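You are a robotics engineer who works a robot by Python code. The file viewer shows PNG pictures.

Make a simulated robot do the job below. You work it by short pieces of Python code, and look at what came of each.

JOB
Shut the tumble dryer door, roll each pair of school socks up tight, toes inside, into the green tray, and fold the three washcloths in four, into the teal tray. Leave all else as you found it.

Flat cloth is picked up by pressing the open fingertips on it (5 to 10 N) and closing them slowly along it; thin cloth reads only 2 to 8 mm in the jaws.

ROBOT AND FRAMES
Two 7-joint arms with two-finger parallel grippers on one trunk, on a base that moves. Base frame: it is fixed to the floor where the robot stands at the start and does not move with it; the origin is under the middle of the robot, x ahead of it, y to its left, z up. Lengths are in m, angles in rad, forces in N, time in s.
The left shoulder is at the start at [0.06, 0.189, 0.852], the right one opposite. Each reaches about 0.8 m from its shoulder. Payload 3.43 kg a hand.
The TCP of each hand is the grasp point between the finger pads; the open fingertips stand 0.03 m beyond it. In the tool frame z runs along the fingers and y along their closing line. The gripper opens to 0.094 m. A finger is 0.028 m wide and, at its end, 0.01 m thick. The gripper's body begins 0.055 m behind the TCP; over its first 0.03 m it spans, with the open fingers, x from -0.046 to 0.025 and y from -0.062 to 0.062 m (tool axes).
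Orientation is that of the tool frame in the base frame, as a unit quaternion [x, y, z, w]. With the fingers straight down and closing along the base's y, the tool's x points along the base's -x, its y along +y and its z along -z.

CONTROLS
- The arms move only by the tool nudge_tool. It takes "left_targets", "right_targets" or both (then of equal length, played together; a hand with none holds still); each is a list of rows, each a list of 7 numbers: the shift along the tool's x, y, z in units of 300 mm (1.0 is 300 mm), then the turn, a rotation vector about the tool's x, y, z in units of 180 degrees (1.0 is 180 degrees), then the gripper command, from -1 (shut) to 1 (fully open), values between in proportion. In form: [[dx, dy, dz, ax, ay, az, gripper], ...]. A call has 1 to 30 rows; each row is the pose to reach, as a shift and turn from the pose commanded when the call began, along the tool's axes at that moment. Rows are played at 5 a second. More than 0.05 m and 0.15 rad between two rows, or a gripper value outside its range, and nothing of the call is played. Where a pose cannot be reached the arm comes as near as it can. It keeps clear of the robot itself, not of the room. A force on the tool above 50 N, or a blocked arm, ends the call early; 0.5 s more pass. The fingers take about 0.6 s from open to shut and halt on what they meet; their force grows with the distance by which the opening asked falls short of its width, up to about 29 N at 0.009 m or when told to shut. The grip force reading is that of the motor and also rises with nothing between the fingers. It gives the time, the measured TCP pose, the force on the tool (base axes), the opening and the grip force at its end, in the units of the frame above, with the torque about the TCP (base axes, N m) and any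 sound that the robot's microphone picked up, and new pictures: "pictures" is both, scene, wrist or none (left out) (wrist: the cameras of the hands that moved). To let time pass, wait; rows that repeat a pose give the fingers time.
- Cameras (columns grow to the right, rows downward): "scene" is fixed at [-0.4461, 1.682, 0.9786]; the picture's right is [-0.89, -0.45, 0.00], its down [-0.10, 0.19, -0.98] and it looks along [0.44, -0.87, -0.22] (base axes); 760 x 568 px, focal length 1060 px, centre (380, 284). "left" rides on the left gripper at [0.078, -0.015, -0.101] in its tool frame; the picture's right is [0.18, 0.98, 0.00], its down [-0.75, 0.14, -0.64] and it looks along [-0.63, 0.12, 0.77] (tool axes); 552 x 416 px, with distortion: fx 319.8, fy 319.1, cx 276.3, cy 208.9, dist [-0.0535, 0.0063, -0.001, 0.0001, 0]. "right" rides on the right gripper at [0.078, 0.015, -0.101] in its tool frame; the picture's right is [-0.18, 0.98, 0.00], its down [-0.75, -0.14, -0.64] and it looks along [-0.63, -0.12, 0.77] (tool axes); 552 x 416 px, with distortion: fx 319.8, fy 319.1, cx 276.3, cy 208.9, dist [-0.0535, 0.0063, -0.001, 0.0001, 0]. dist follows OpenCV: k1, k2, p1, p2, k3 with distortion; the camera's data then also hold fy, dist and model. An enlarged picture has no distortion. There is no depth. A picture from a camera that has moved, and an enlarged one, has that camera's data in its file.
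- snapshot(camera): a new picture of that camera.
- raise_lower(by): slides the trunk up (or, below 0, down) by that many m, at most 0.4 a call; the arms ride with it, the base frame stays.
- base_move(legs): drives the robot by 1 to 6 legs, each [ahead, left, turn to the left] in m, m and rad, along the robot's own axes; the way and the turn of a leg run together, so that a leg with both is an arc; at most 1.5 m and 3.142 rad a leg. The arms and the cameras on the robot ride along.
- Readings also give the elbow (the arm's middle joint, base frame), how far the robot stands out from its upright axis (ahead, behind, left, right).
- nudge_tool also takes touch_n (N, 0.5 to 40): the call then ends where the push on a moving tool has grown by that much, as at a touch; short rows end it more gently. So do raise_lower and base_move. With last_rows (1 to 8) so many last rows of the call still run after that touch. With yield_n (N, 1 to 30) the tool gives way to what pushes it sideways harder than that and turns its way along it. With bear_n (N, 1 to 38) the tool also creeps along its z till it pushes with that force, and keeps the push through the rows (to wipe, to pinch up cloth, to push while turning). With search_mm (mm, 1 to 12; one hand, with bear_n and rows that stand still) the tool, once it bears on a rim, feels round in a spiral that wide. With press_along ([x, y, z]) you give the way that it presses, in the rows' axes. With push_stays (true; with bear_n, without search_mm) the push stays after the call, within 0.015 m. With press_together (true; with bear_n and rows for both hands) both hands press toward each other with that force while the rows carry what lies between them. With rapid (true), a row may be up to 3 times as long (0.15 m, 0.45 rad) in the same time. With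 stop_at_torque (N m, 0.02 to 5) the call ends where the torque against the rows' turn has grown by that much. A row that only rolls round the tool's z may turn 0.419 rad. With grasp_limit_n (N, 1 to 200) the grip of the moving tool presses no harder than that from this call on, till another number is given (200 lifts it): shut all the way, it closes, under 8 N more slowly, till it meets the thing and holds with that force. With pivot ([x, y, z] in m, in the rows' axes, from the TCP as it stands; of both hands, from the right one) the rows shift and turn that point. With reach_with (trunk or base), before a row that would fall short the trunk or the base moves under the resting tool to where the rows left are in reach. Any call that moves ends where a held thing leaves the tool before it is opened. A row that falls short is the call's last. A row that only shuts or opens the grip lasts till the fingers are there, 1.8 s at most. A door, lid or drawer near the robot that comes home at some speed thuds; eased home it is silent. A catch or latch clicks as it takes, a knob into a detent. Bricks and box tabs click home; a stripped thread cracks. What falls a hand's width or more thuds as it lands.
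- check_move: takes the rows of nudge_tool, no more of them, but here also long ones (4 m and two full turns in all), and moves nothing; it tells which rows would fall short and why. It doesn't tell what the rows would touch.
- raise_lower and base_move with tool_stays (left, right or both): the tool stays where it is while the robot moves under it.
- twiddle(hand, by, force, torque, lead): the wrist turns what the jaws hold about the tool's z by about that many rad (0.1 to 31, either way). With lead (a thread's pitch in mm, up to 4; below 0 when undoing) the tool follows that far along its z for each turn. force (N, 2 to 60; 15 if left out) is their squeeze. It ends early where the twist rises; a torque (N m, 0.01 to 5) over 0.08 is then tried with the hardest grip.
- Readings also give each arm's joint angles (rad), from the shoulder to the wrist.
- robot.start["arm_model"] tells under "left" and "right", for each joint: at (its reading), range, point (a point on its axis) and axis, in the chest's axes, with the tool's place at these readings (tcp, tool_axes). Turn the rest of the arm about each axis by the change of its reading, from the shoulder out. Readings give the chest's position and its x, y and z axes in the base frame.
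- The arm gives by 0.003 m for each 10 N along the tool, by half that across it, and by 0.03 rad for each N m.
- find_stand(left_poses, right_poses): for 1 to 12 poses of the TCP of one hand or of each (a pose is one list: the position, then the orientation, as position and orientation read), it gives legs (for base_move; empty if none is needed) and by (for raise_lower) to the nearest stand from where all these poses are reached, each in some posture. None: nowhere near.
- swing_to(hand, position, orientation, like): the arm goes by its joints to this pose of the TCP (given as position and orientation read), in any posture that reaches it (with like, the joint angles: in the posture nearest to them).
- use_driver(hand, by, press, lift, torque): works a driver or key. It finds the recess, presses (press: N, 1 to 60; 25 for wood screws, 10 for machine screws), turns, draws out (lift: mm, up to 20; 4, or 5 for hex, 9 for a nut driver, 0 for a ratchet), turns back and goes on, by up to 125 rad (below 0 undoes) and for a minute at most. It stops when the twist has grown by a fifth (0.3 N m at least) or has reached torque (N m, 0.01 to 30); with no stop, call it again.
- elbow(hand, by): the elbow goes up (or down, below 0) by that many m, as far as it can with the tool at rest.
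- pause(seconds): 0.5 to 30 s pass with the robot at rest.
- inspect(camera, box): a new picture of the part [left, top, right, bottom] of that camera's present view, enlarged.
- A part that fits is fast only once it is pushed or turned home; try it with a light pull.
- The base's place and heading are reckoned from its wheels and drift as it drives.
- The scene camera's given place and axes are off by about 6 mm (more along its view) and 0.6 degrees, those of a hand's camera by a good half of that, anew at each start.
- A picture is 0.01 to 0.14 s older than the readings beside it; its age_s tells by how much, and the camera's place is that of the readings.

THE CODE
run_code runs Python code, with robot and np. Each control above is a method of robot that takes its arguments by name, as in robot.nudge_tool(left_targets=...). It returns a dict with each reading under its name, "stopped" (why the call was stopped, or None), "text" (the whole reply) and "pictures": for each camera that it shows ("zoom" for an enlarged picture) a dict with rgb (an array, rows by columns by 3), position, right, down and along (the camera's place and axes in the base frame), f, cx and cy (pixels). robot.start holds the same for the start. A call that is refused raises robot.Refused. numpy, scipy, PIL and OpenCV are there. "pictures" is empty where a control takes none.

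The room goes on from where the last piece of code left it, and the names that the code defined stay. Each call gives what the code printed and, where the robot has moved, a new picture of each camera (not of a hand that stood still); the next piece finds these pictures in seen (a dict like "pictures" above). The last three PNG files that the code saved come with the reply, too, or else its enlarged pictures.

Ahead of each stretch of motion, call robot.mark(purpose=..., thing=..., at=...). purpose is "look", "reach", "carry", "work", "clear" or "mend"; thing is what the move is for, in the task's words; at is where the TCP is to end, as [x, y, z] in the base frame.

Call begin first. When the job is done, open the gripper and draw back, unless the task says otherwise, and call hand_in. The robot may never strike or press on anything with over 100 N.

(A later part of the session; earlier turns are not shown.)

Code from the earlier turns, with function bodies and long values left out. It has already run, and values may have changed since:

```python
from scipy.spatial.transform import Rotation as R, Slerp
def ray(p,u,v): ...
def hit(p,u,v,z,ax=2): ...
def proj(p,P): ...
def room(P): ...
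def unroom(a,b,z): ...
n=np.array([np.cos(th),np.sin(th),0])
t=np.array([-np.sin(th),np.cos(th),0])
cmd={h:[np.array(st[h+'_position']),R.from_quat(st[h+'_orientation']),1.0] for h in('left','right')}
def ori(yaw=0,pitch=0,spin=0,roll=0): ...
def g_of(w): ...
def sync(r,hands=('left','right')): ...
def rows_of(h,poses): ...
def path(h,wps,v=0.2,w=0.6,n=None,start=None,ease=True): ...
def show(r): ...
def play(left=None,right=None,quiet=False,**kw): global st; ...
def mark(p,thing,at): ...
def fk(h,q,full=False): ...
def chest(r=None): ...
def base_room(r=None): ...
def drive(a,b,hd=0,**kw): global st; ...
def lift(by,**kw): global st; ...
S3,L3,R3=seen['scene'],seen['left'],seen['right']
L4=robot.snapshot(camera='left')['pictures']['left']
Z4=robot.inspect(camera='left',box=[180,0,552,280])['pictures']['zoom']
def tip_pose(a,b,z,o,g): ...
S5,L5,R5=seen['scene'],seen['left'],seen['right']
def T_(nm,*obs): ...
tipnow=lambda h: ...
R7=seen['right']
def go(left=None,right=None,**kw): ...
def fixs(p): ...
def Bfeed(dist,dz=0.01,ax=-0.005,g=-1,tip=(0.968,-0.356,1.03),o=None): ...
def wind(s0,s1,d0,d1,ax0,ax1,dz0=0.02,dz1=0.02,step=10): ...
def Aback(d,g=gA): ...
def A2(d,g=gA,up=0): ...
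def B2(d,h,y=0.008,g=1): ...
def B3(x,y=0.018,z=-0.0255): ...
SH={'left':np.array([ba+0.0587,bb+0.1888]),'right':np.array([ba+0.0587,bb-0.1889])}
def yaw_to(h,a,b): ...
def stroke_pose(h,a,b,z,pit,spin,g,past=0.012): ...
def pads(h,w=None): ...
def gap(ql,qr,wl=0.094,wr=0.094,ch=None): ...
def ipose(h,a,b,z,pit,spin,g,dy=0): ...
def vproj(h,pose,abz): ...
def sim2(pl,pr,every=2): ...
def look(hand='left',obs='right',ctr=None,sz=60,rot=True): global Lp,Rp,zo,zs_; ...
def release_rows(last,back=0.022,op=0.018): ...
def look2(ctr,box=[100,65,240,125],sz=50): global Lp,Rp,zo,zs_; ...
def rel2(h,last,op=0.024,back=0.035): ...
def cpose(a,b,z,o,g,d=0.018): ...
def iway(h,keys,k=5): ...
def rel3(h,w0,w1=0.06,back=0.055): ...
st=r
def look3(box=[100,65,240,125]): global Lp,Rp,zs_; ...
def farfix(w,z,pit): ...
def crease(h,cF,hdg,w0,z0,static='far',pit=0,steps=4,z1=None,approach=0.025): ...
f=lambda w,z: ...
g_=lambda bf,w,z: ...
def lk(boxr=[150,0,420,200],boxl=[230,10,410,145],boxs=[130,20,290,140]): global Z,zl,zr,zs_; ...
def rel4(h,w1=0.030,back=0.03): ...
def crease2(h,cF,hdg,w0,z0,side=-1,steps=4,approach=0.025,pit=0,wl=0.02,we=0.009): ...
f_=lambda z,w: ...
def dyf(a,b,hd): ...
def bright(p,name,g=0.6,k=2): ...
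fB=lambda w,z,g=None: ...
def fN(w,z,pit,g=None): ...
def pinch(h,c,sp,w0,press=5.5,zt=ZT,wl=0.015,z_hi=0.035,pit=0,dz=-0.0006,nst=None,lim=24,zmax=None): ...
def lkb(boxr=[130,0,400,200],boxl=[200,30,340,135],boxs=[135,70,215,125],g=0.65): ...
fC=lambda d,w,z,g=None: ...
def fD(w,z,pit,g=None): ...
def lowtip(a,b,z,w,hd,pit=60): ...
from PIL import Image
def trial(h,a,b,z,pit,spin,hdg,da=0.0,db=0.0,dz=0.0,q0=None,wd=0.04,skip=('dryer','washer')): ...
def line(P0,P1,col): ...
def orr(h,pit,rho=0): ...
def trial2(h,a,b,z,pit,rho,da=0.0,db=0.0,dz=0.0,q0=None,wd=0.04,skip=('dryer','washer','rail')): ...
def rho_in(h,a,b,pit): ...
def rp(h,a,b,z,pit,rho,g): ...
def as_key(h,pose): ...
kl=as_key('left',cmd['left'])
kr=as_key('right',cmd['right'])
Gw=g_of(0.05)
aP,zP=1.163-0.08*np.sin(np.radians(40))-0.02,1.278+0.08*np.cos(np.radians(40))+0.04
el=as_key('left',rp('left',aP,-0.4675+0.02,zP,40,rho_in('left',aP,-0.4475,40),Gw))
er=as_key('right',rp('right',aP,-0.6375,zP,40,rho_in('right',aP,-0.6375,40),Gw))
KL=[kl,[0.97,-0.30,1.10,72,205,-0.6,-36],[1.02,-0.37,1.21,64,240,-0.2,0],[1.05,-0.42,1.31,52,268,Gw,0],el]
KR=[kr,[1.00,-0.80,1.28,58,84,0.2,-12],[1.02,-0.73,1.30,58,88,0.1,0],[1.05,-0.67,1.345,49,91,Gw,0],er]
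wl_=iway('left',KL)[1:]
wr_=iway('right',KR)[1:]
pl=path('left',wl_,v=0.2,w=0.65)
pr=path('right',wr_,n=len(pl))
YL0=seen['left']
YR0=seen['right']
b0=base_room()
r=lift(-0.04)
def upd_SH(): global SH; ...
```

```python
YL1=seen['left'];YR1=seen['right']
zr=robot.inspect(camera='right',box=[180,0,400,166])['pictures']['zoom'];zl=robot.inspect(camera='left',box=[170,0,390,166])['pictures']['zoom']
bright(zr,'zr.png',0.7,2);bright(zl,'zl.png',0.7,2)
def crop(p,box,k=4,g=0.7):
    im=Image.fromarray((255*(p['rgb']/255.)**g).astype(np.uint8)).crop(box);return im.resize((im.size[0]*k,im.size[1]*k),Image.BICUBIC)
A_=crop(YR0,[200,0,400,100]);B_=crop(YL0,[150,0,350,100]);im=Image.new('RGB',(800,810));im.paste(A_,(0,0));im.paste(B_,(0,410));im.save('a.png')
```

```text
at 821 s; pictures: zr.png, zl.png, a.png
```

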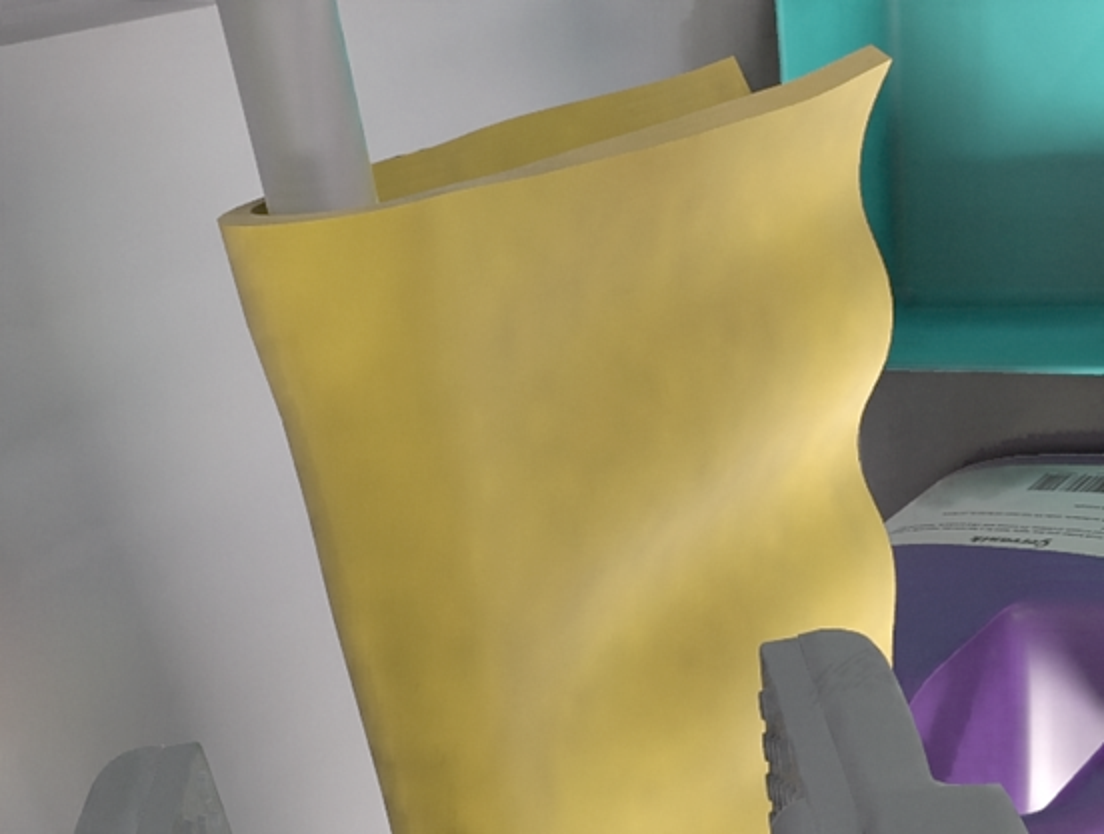

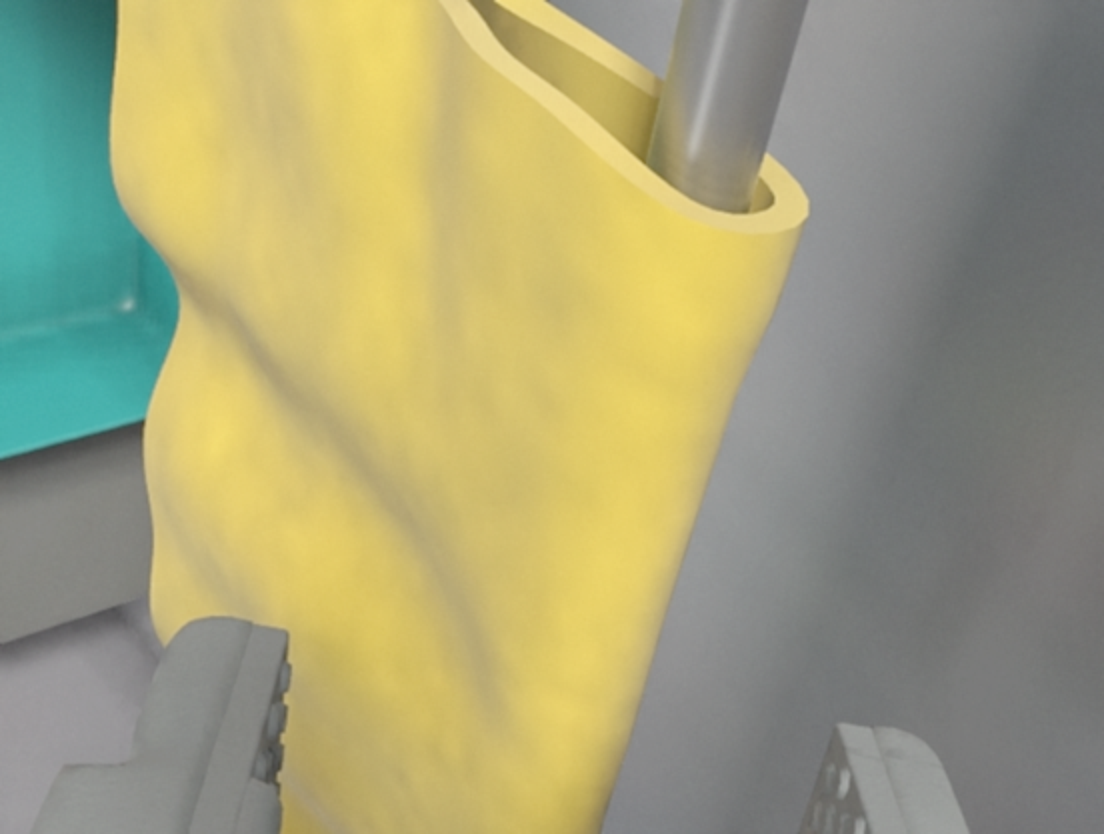

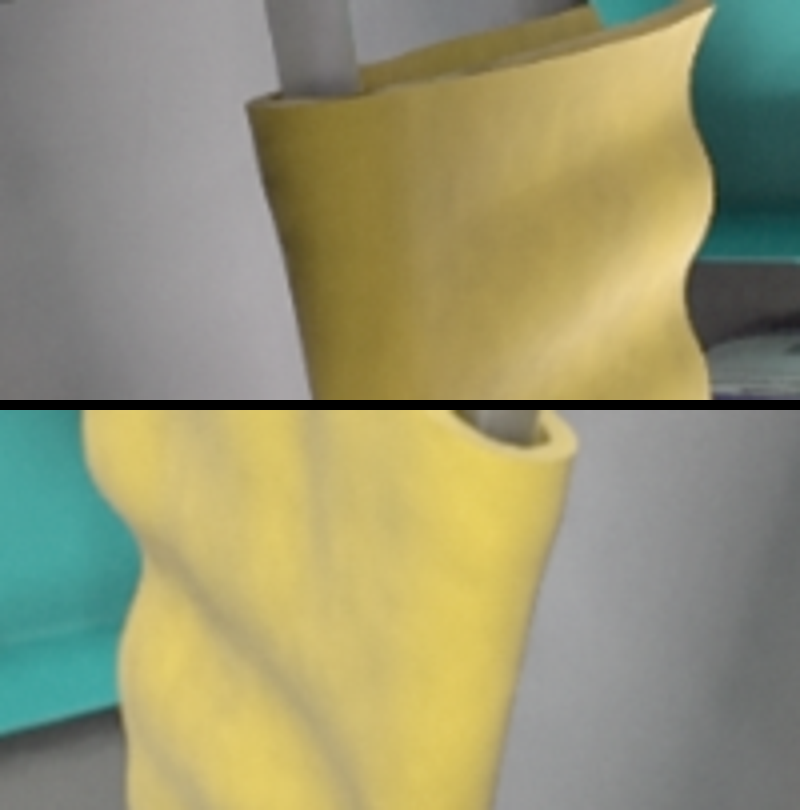

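```python
def az(p,u,v):
    o,d=ray(p,u,v);o=room(o);d=room(d);return o[[0,2]],d[[0,2]]/np.linalg.norm(d[[0,2]])
def at_z(L,z): o,d=L;return o[0]+d[0]*(z-o[1])/d[1]
def at_a(L,a): o,d=L;return o[1]+d[1]*(a-o[0])/d[0]
def ang(L1,L2): return np.arccos(L1[1]@L2[1])
s2=lambda x,y:((x+.5)/2-.5,(y+.5)/2-.5)
for nm,p,e1,e2 in(('R1',zr,s2(240,100),s2(355,100)),('R1b',zr,s2(258,190),s2(374,190)),('L1',zl,s2(674,50),s2(795,50)),('L1b',zl,s2(653,140),s2(770,140)),('R0',YR0,(200+273/4-.4,12.1),(200+355/4-.4,12.1))):
    A_,B_=az(p,*e1),az(p,*e2);C_=(A_[0],(A_[1]+B_[1])/np.linalg.norm(A_[1]+B_[1]));a_=at_z(C_,1.278);d_=np.hypot(a_-C_[0][0],1.278-C_[0][1])
    print(nm,np.round(C_[0],4),np.round(C_[1],4),'a@1.270,1.278,1.286',np.round([at_z(C_,z_) for z_ in(1.27,1.278,1.286)],4),'diam',round(ang(A_,B_)*d_,4))
bright(L5,'b.png',0.8,2)
for e in(s2(485,210),s2(90,148)):
    L_=az(L5,*e);print('L5 z@1.163',at_a(L_,1.163),room(hit(L5,*e,0) if 0 else L5['position']))
for e in(s2(400,467),s2(770,383),s2(1050,320)):
    L_=az(R7,*e);print('R7 z@1.163',at_a(L_,1.163))
T_('right apex',(zr,*s2(220,222)),(YR0,200+248/4-.4,105/4-.4))
T_('left apex',(zl,*s2(808,212)),(YL0,150+577/4-.4,(445-410)/4-.4))
T_('front hem R',(zr,*s2(890,62)),(YR0,200+716/4-.4,8/4-.4))
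T_('back hem R',(zr,*s2(734,57)),(YR0,200+589/4-.4,7/4-.4))
```

```text
R1 [0.9956 1.4348] [ 0.7352 -0.6779] a@1.270,1.278,1.286 [1.1743 1.1656 1.157 ] diam 0.0143
R1b [0.9956 1.4348] [ 0.7358 -0.6772] a@1.270,1.278,1.286 [1.1747 1.166  1.1573] diam 0.0149
L1 [1.012  1.4125] [ 0.7465 -0.6654] a@1.270,1.278,1.286 [1.1719 1.1629 1.1539] diam 0.0136
L1b [1.012  1.4125] [ 0.7467 -0.6652] a@1.270,1.278,1.286 [1.1719 1.163  1.154 ] diam 0.0138
R0 [0.9937 1.4743] [ 0.6576 -0.7534] a@1.270,1.278,1.286 [1.172  1.1651 1.1581] diam 0.0142
L5 z@1.163 1.2772429957314513 [ 0.8596 -0.2598  1.2777]
L5 z@1.163 1.2789947514175004 [ 0.8596 -0.2598  1.2777]
R7 z@1.163 1.2876558565432161
R7 z@1.163 1.2873947183576568
R7 z@1.163 1.2882753170330608
right apex [ 1.1698 -0.6799  1.2921] [0.0003 0.0003]
left apex [ 1.1698 -0.4296  1.2904] [0.0001 0.0001]
front hem R [ 1.1402 -0.673   1.1741] [0.0001 0.0001]
back hem R [ 1.1866 -0.6735  1.1482] [0.0002 0.0002]
at 821 s; pictures: b.png
```

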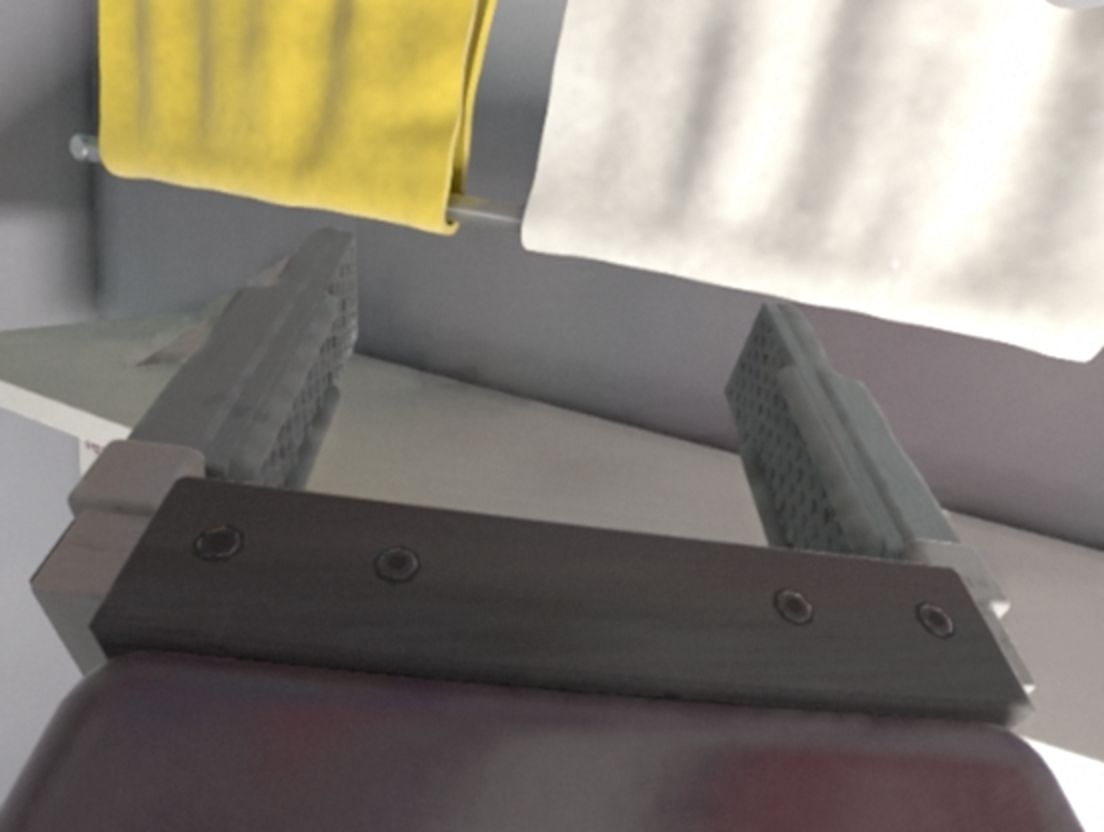

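```python
A_=crop(Z4,[40,60,250,210],5,0.9);A_.save('a.png')
for nm,p in(('R3',R3),('L3',L3),('R7',R7),('L4',L4)):
    print(nm,np.round(proj(p,[unroom(1.163,b_,z_) for b_,z_ in((-0.68,1.16),(-0.43,1.16),(-0.68,1.29),(-0.38,1.16),(-0.14,1.16),(0.15,1.16))])).tolist())
crop(R7,[0,80,552,300],3,0.9).save('b.png')
```

```text
R3 [[294.0, 332.0], [404.0, 321.0], [301.0, 392.0], [426.0, 318.0], [536.0, 305.0], [670.0, 288.0]]
L3 [[-62.0, 298.0], [74.0, 315.0], [-89.0, 370.0], [99.0, 317.0], [210.0, 328.0], [323.0, 338.0]]
R7 [[-43.0, 186.0], [159.0, 148.0], [-4.0, 281.0], [197.0, 141.0], [359.0, 113.0], [511.0, 89.0]]
L4 [[223.0, 46.0], [333.0, 59.0], [216.0, 106.0], [358.0, 62.0], [491.0, 81.0], [683.0, 112.0]]
at 821 s; pictures: a.png, b.png
```

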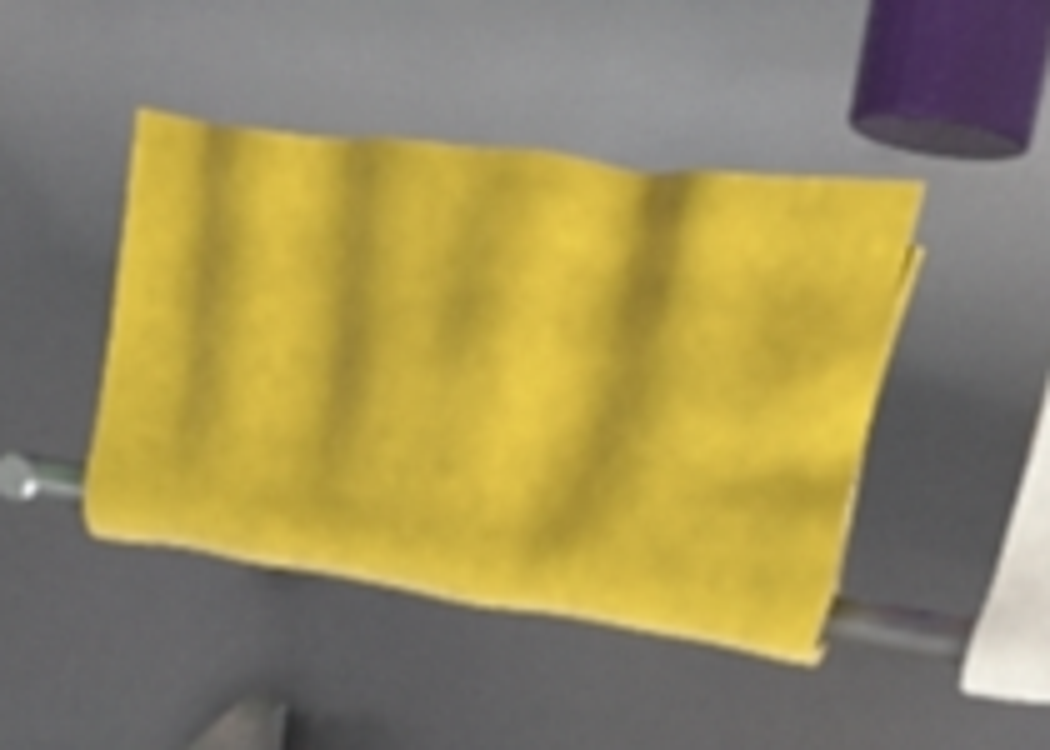

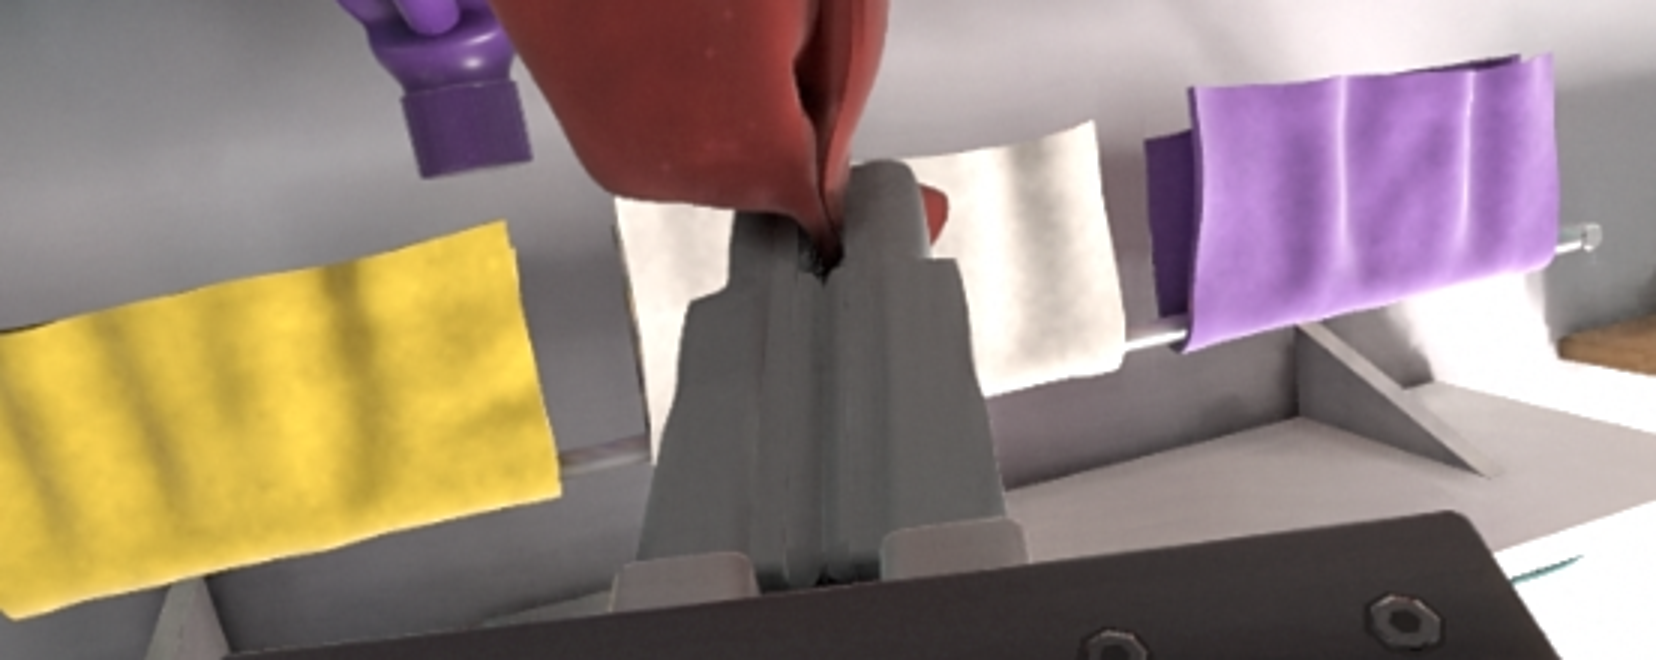

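```python
RAIL={'left':(1.163,1.278),'right':(1.1655,1.278)}
def railp(h,b,s,pit,rho,w,lat=0):
    """tips s beyond the rail's axis along the fingers (in the a-z plane); lat: toward the upper finger"""
    a0,z0=RAIL[h];p_=np.radians(pit)
    return rp(h,a0+s*np.sin(p_)+lat*np.cos(p_),b,z0-s*np.cos(p_)+lat*np.sin(p_),pit,rho,g_of(w))
CL={'left':dict(b=-0.470,pit=40,rho=16),'right':dict(b=-0.640,pit=37,rho=-3)}
def rail_in(h,w=0.036):
    c_=CL[h];return [railp(h,c_['b']+(0.006 if h=='left' else 0),-0.045,c_['pit'],c_['rho'],0.044),railp(h,c_['b'],-0.02,c_['pit'],c_['rho'],w+0.002),railp(h,c_['b'],0.004,c_['pit'],c_['rho'],w)]
pl=path('left',rail_in('left'),v=0.07);pr=path('right',rail_in('right'),n=len(pl));sim2(pl,pr,2)
print(robot.check_move(left_targets=rows_of('left',pl),right_targets=rows_of('right',pr))['text'])
print([ (nm,trial('right',a,-0.63,z,pit,90,-3,0.006,0,-0.04)[:2]) for nm,a,z,pit in(('t1',1.30,0.98,60),('t2',1.28,0.98,55),('t3',1.20,0.905,35))])
```

```text
0 [-0.4   0.46  0.31  0.86  0.    0.77 -1.27] 0.0 [ 0.09  0.29  0.38  1.01  0.    0.77 -1.64] 0.0 (0.113, 'body', 'body') {} {}
2 [-0.39  0.56  0.27  0.77  0.02  0.8  -1.29] 0.0 [ 0.09  0.4   0.33  0.92  0.    0.82 -1.64] 0.0 (0.108, 'body', 'body') {} {}
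4 [-0.39  0.69  0.22  0.67  0.03  0.82 -1.3 ] 0.0 [ 0.09  0.52  0.29  0.82  0.    0.86 -1.64] 0.0 (0.102, 'body', 'body') {'rail': (0.03, 'fing')} {'rail': (0.027, 'fing')}
6 [-0.38  0.8   0.18  0.6   0.04  0.83 -1.31] 0.0 [ 0.09  0.59  0.28  0.78 -0.    0.84 -1.64] 0.0 (0.097, 'body', 'body') {'rail': (0.014, 'fing')} {'rail': (0.012, 'fing')}
8 [-0.37  0.87  0.15  0.54  0.04  0.83 -1.32] 0.0 [ 0.09  0.65  0.27  0.74 -0.    0.83 -1.64] 0.0 (0.097, 'body', 'body') {'rail': (0.002, 'fing')} {'rail': (0.001, 'fing')}
every row is in reach
[('t1', (array([ 0.06,  1.89, -0.25,  0.27,  0.06,  0.17, -1.63]), np.float64(0.0106))), ('t2', (array([ 0.07,  1.66, -0.07,  0.44,  0.06,  0.15, -1.64]), np.float64(0.0001))), ('t3', (array([ 0.07,  1.48,  0.08,  0.68,  0.04,  0.3 , -1.62]), np.float64(0.0002)))]
at 821 s; pictures: scene
```

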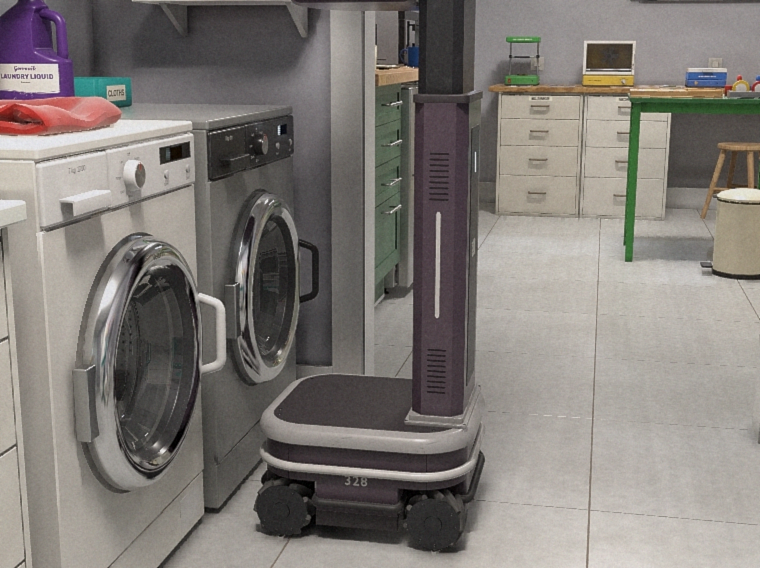

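```python
mark('reach','yellow washcloth',pr[-1][0])
r=go(left=pl,right=pr);print(tipnow('left'),tipnow('right'))
def lk2(boxr=[190,60,380,200],boxl=[180,60,370,200],g=0.7):
    global zr,zl
    zr=robot.inspect(camera='right',box=boxr)['pictures']['zoom'];zl=robot.inspect(camera='left',box=boxl)['pictures']['zoom']
    bright(zr,'zr.png',g,2);bright(zl,'zl.png',g,2)
lk2()
```

```text
t=823.9 stopped=None
 left: room[ 1.1473 -0.4629  1.2971] F[-0.5  0.   1.5] w=0.0369 gf=0.1 q[-0.38  0.86  0.15  0.56  0.04  0.83 -1.31]
 right: room[ 1.149  -0.6377  1.2986] F[-1.4 -0.4 -0.4] w=0.0363 gf=0.1 q[ 0.09  0.63  0.28  0.76  0.    0.83 -1.64]
 | left joints allow a turn about the tool's z of: [1.571, -4.189] | right joints allow a turn about the tool's z of: [4.538, -1.222] | stops so far: 1
[ 1.1658 -0.471   1.275 ] [ 1.167  -0.6392  1.2746]
at 825 s; pictures: scene, right, left, zr.png, zl.png
```

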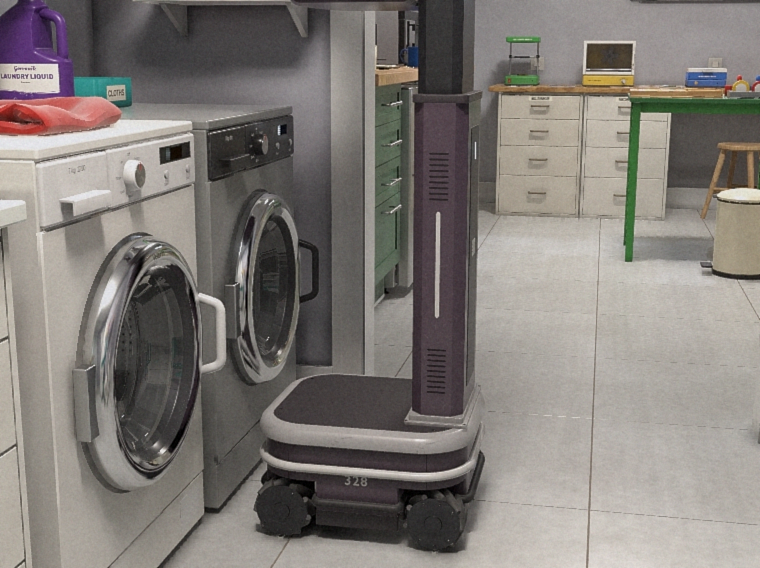

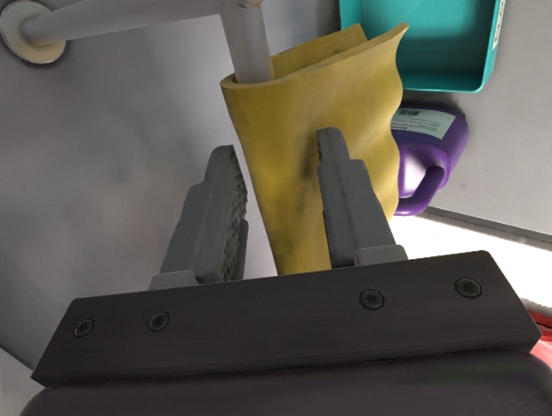

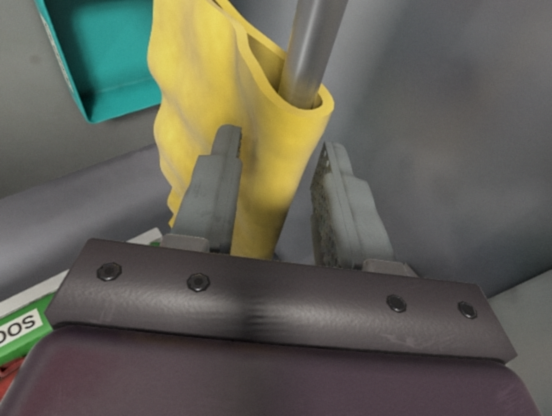

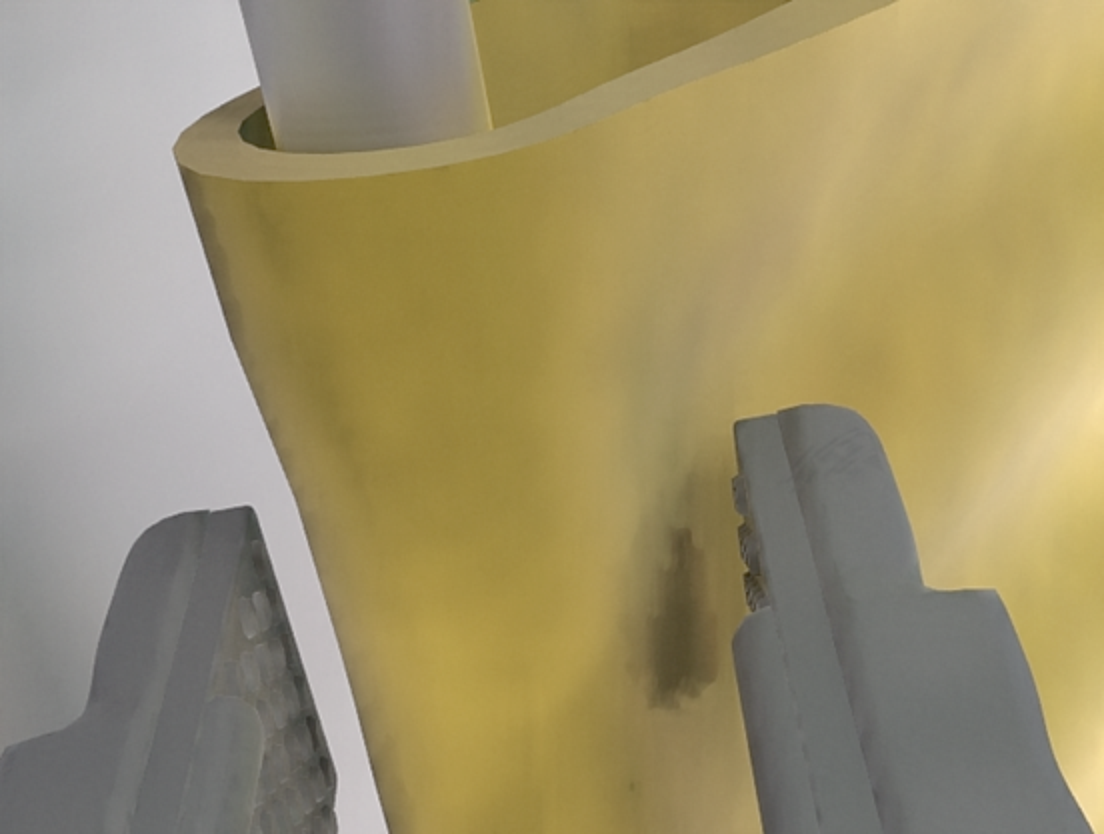

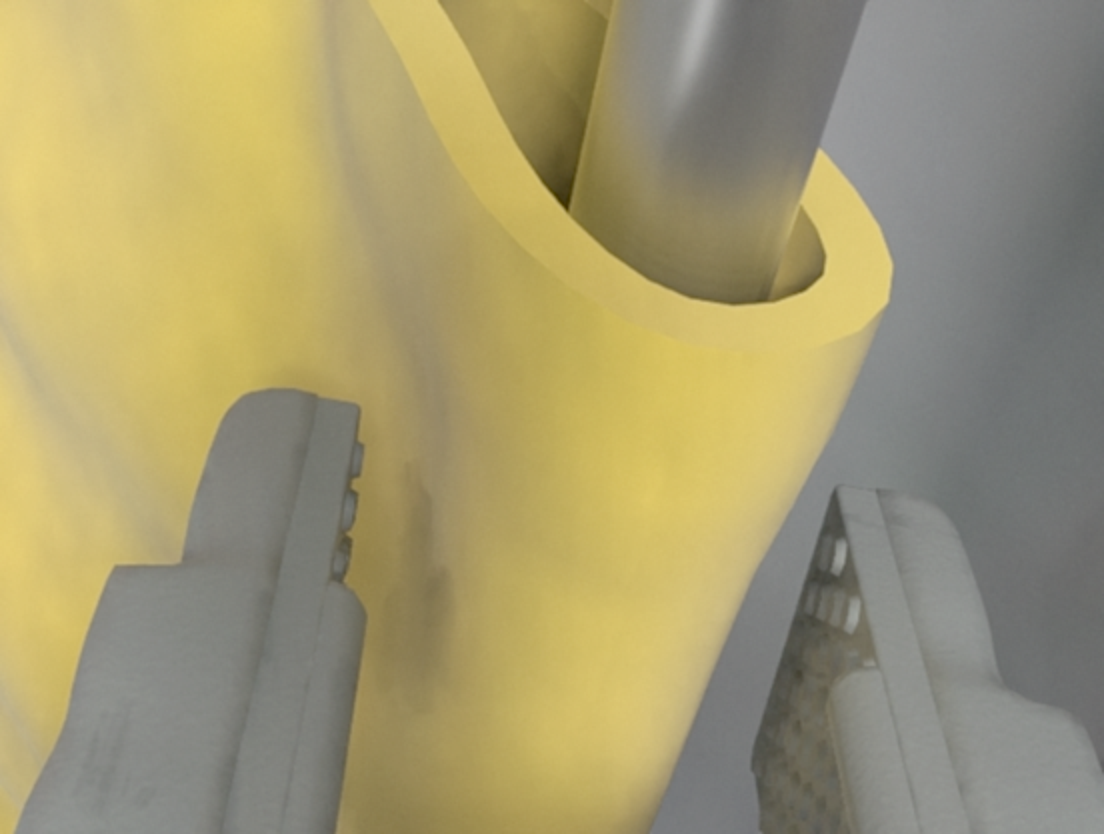

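```python
def railoff(h,p,e1,e2,D=0.014):
    A_,B_=az(p,*e1),az(p,*e2);d=(A_[1]+B_[1])/np.linalg.norm(A_[1]+B_[1]);dist=D/2/np.sin(ang(A_,B_)/2);X=A_[0]+d*dist
    tp=tipnow(h)[[0,2]];p_=np.radians(CL[h]['pit']);v=X-tp
    print(h,'rail',np.round(X,4),'along',round(v@[np.sin(p_),-np.cos(p_)],4),'toward upper',round(v@[np.cos(p_),np.sin(p_)],4))
railoff('right',zr,s2(258,70),s2(482,70));railoff('left',zl,s2(595,100),s2(833,100))
# fingertip corners: where they are seen against where they are reckoned
for h,p,pts in(('right',zr,((248,507),(735,422))),('left',zl,((360,404),(838,486)))):
    tp=tipnow(h)[[0,2]];p_=np.radians(CL[h]['pit']);ax=np.array([np.sin(p_),-np.cos(p_)]);up_=np.array([np.cos(p_),np.sin(p_)])
    o=R.from_quat(st[h+'_orientation']);P=np.array(st[h+'_position'])
    for e in pts:
        o_,d_=ray(p,*s2(*e));ol=o.inv().apply(o_-P);dl=o.inv().apply(d_);X=ol+dl*(0.03-ol[2])/dl[2];print(h,np.round(X,4))
```

```text
right rail [1.1602 1.2832] along -0.0109 toward upper -0.0003
left rail [1.1657 1.2775] along -0.002 toward upper 0.0016
right [ 0.0099 -0.0181  0.03  ]
right [0.0099 0.0211 0.03  ]
left [ 0.0133 -0.0177  0.03  ]
left [0.0134 0.0203 0.03  ]
at 825 s; pictures: none, as the robot has not moved
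```

```python
mark('reach','yellow washcloth',cmd['right'][0])
f0={h:np.array(st[h+'_force']) for h in cmd}
CL['right']['lat']=0.001;CL['left']['lat']=0.0003
def rc(h,s,g=-1):
    c_=CL[h];x=railp(h,c_['b'],s,c_['pit'],c_['rho'],0.02,c_.get('lat',0));return (x[0],x[1],g)
r=play(left=[rc('left',0.004)]*3,right=[rc('right',0.004)]*3,grasp_limit_n=6)
for h in cmd: print(h,np.round(room(np.array(st[h+'_force'])-f0[h]),1))
lk2()
```

```text
t=827.3 stopped=None
 left: room[ 1.1476 -0.4622  1.2965] F[ 0.2 -1.6  1.6] w=0.0201 gf=3.5 q[-0.38  0.85  0.16  0.56  0.04  0.82 -1.31]
 right: room[ 1.1502 -0.6379  1.2995] F[0.2 1.8 0.9] w=0.0198 gf=5.2 q[ 0.09  0.63  0.27  0.76 -0.    0.83 -1.64]
 | left joints allow a turn about the tool's z of: [1.571, -4.189] | right joints allow a turn about the tool's z of: [4.538, -1.222] | stops so far: 1
left [ 0.3 -1.7  0.1]
right [2.1 1.7 1.3]
at 827 s; pictures: scene, right, left, zr.png, zl.png
```

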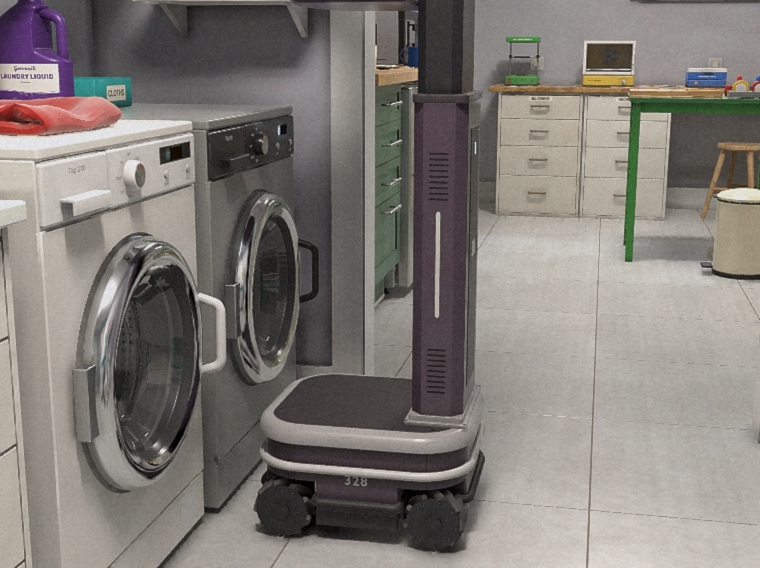

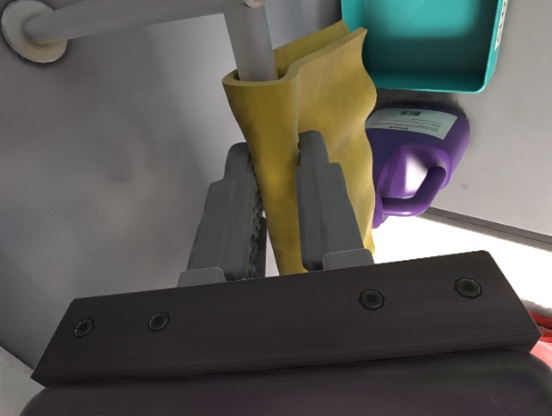

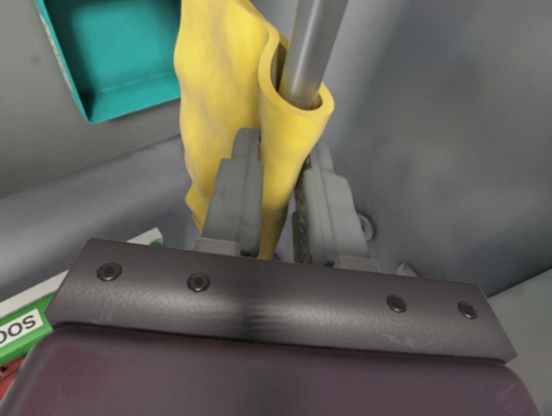

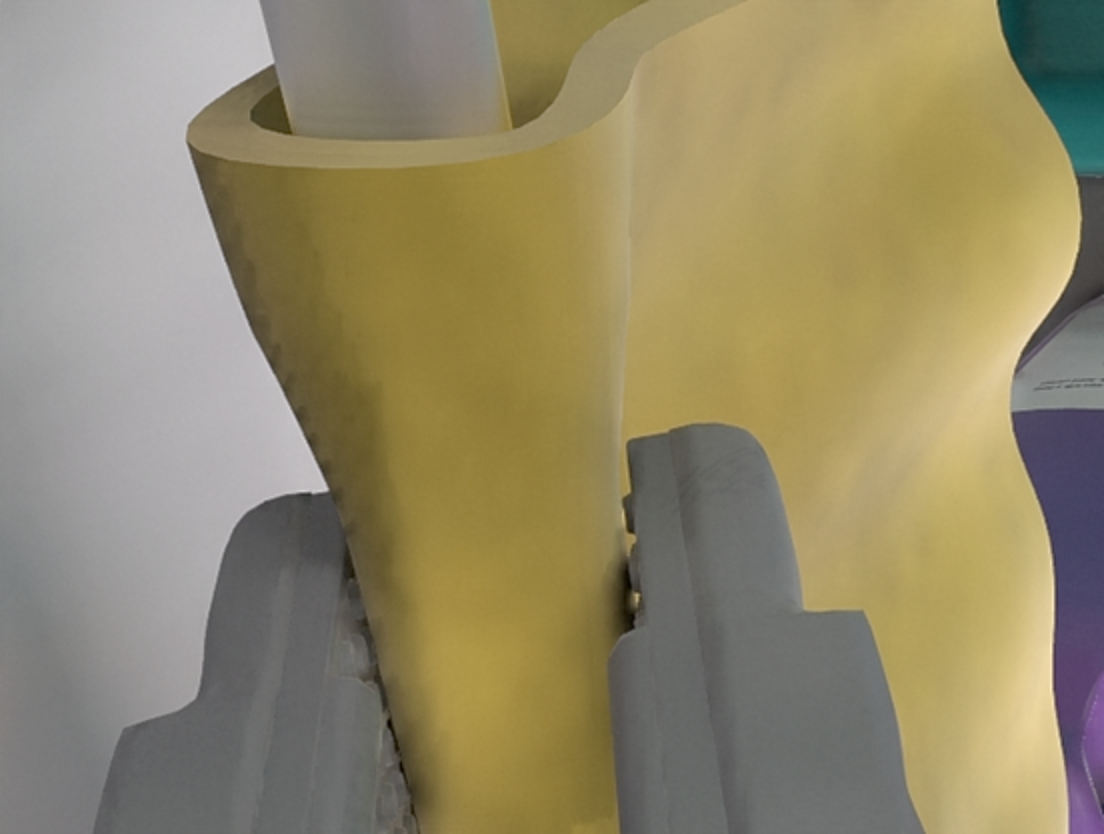

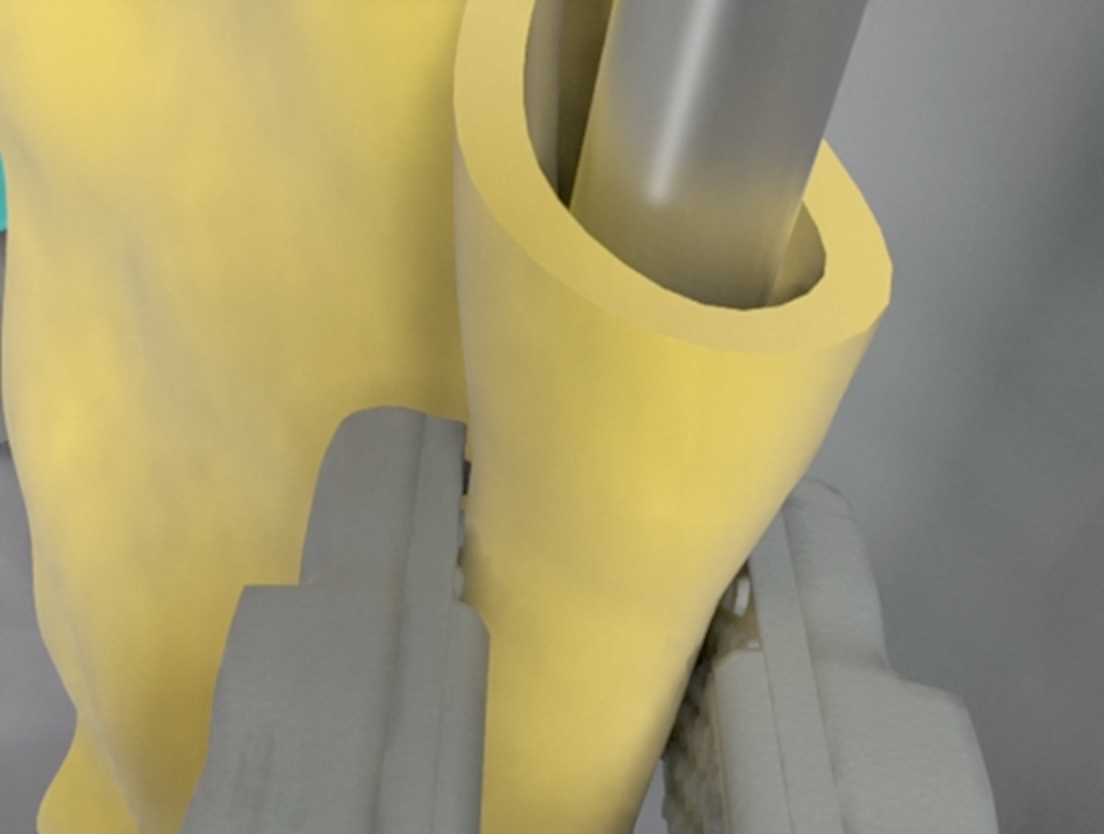

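```python
mark('carry','yellow washcloth',rc('right',-0.016)[0])
ss=np.arange(0.002,-0.0161,-0.002)
r=play(left=[rc('left',s) for s in ss],right=[rc('right',s) for s in ss])
for h in cmd: print(h,np.round(room(np.array(st[h+'_force'])-f0[h]),1),tipnow(h))
lk2([170,20,400,190],[160,20,390,190])
```

```text
t=830.5 stopped=None
 left: room[ 1.1338 -0.4613  1.3127] F[-0.7 -0.4  1.7] w=0.0117 gf=4.8 q[-0.39  0.77  0.19  0.62  0.03  0.82 -1.3 ]
 right: room[ 1.1379 -0.6374  1.3154] F[-1.7  0.4  0.2] w=0.0126 gf=4.6 q[ 0.09  0.57  0.28  0.8   0.    0.84 -1.64]
 | left joints allow a turn about the tool's z of: [1.571, -4.189] | right joints allow a turn about the tool's z of: [4.538, -1.222] | stops so far: 1
left [-0.3 -0.3  0.2] [ 1.1523 -0.4695  1.2906]
right [-0.1  0.9  0.6] [ 1.1559 -0.639   1.2914]
at 831 s; pictures: scene, right, left, zr.png, zl.png
```

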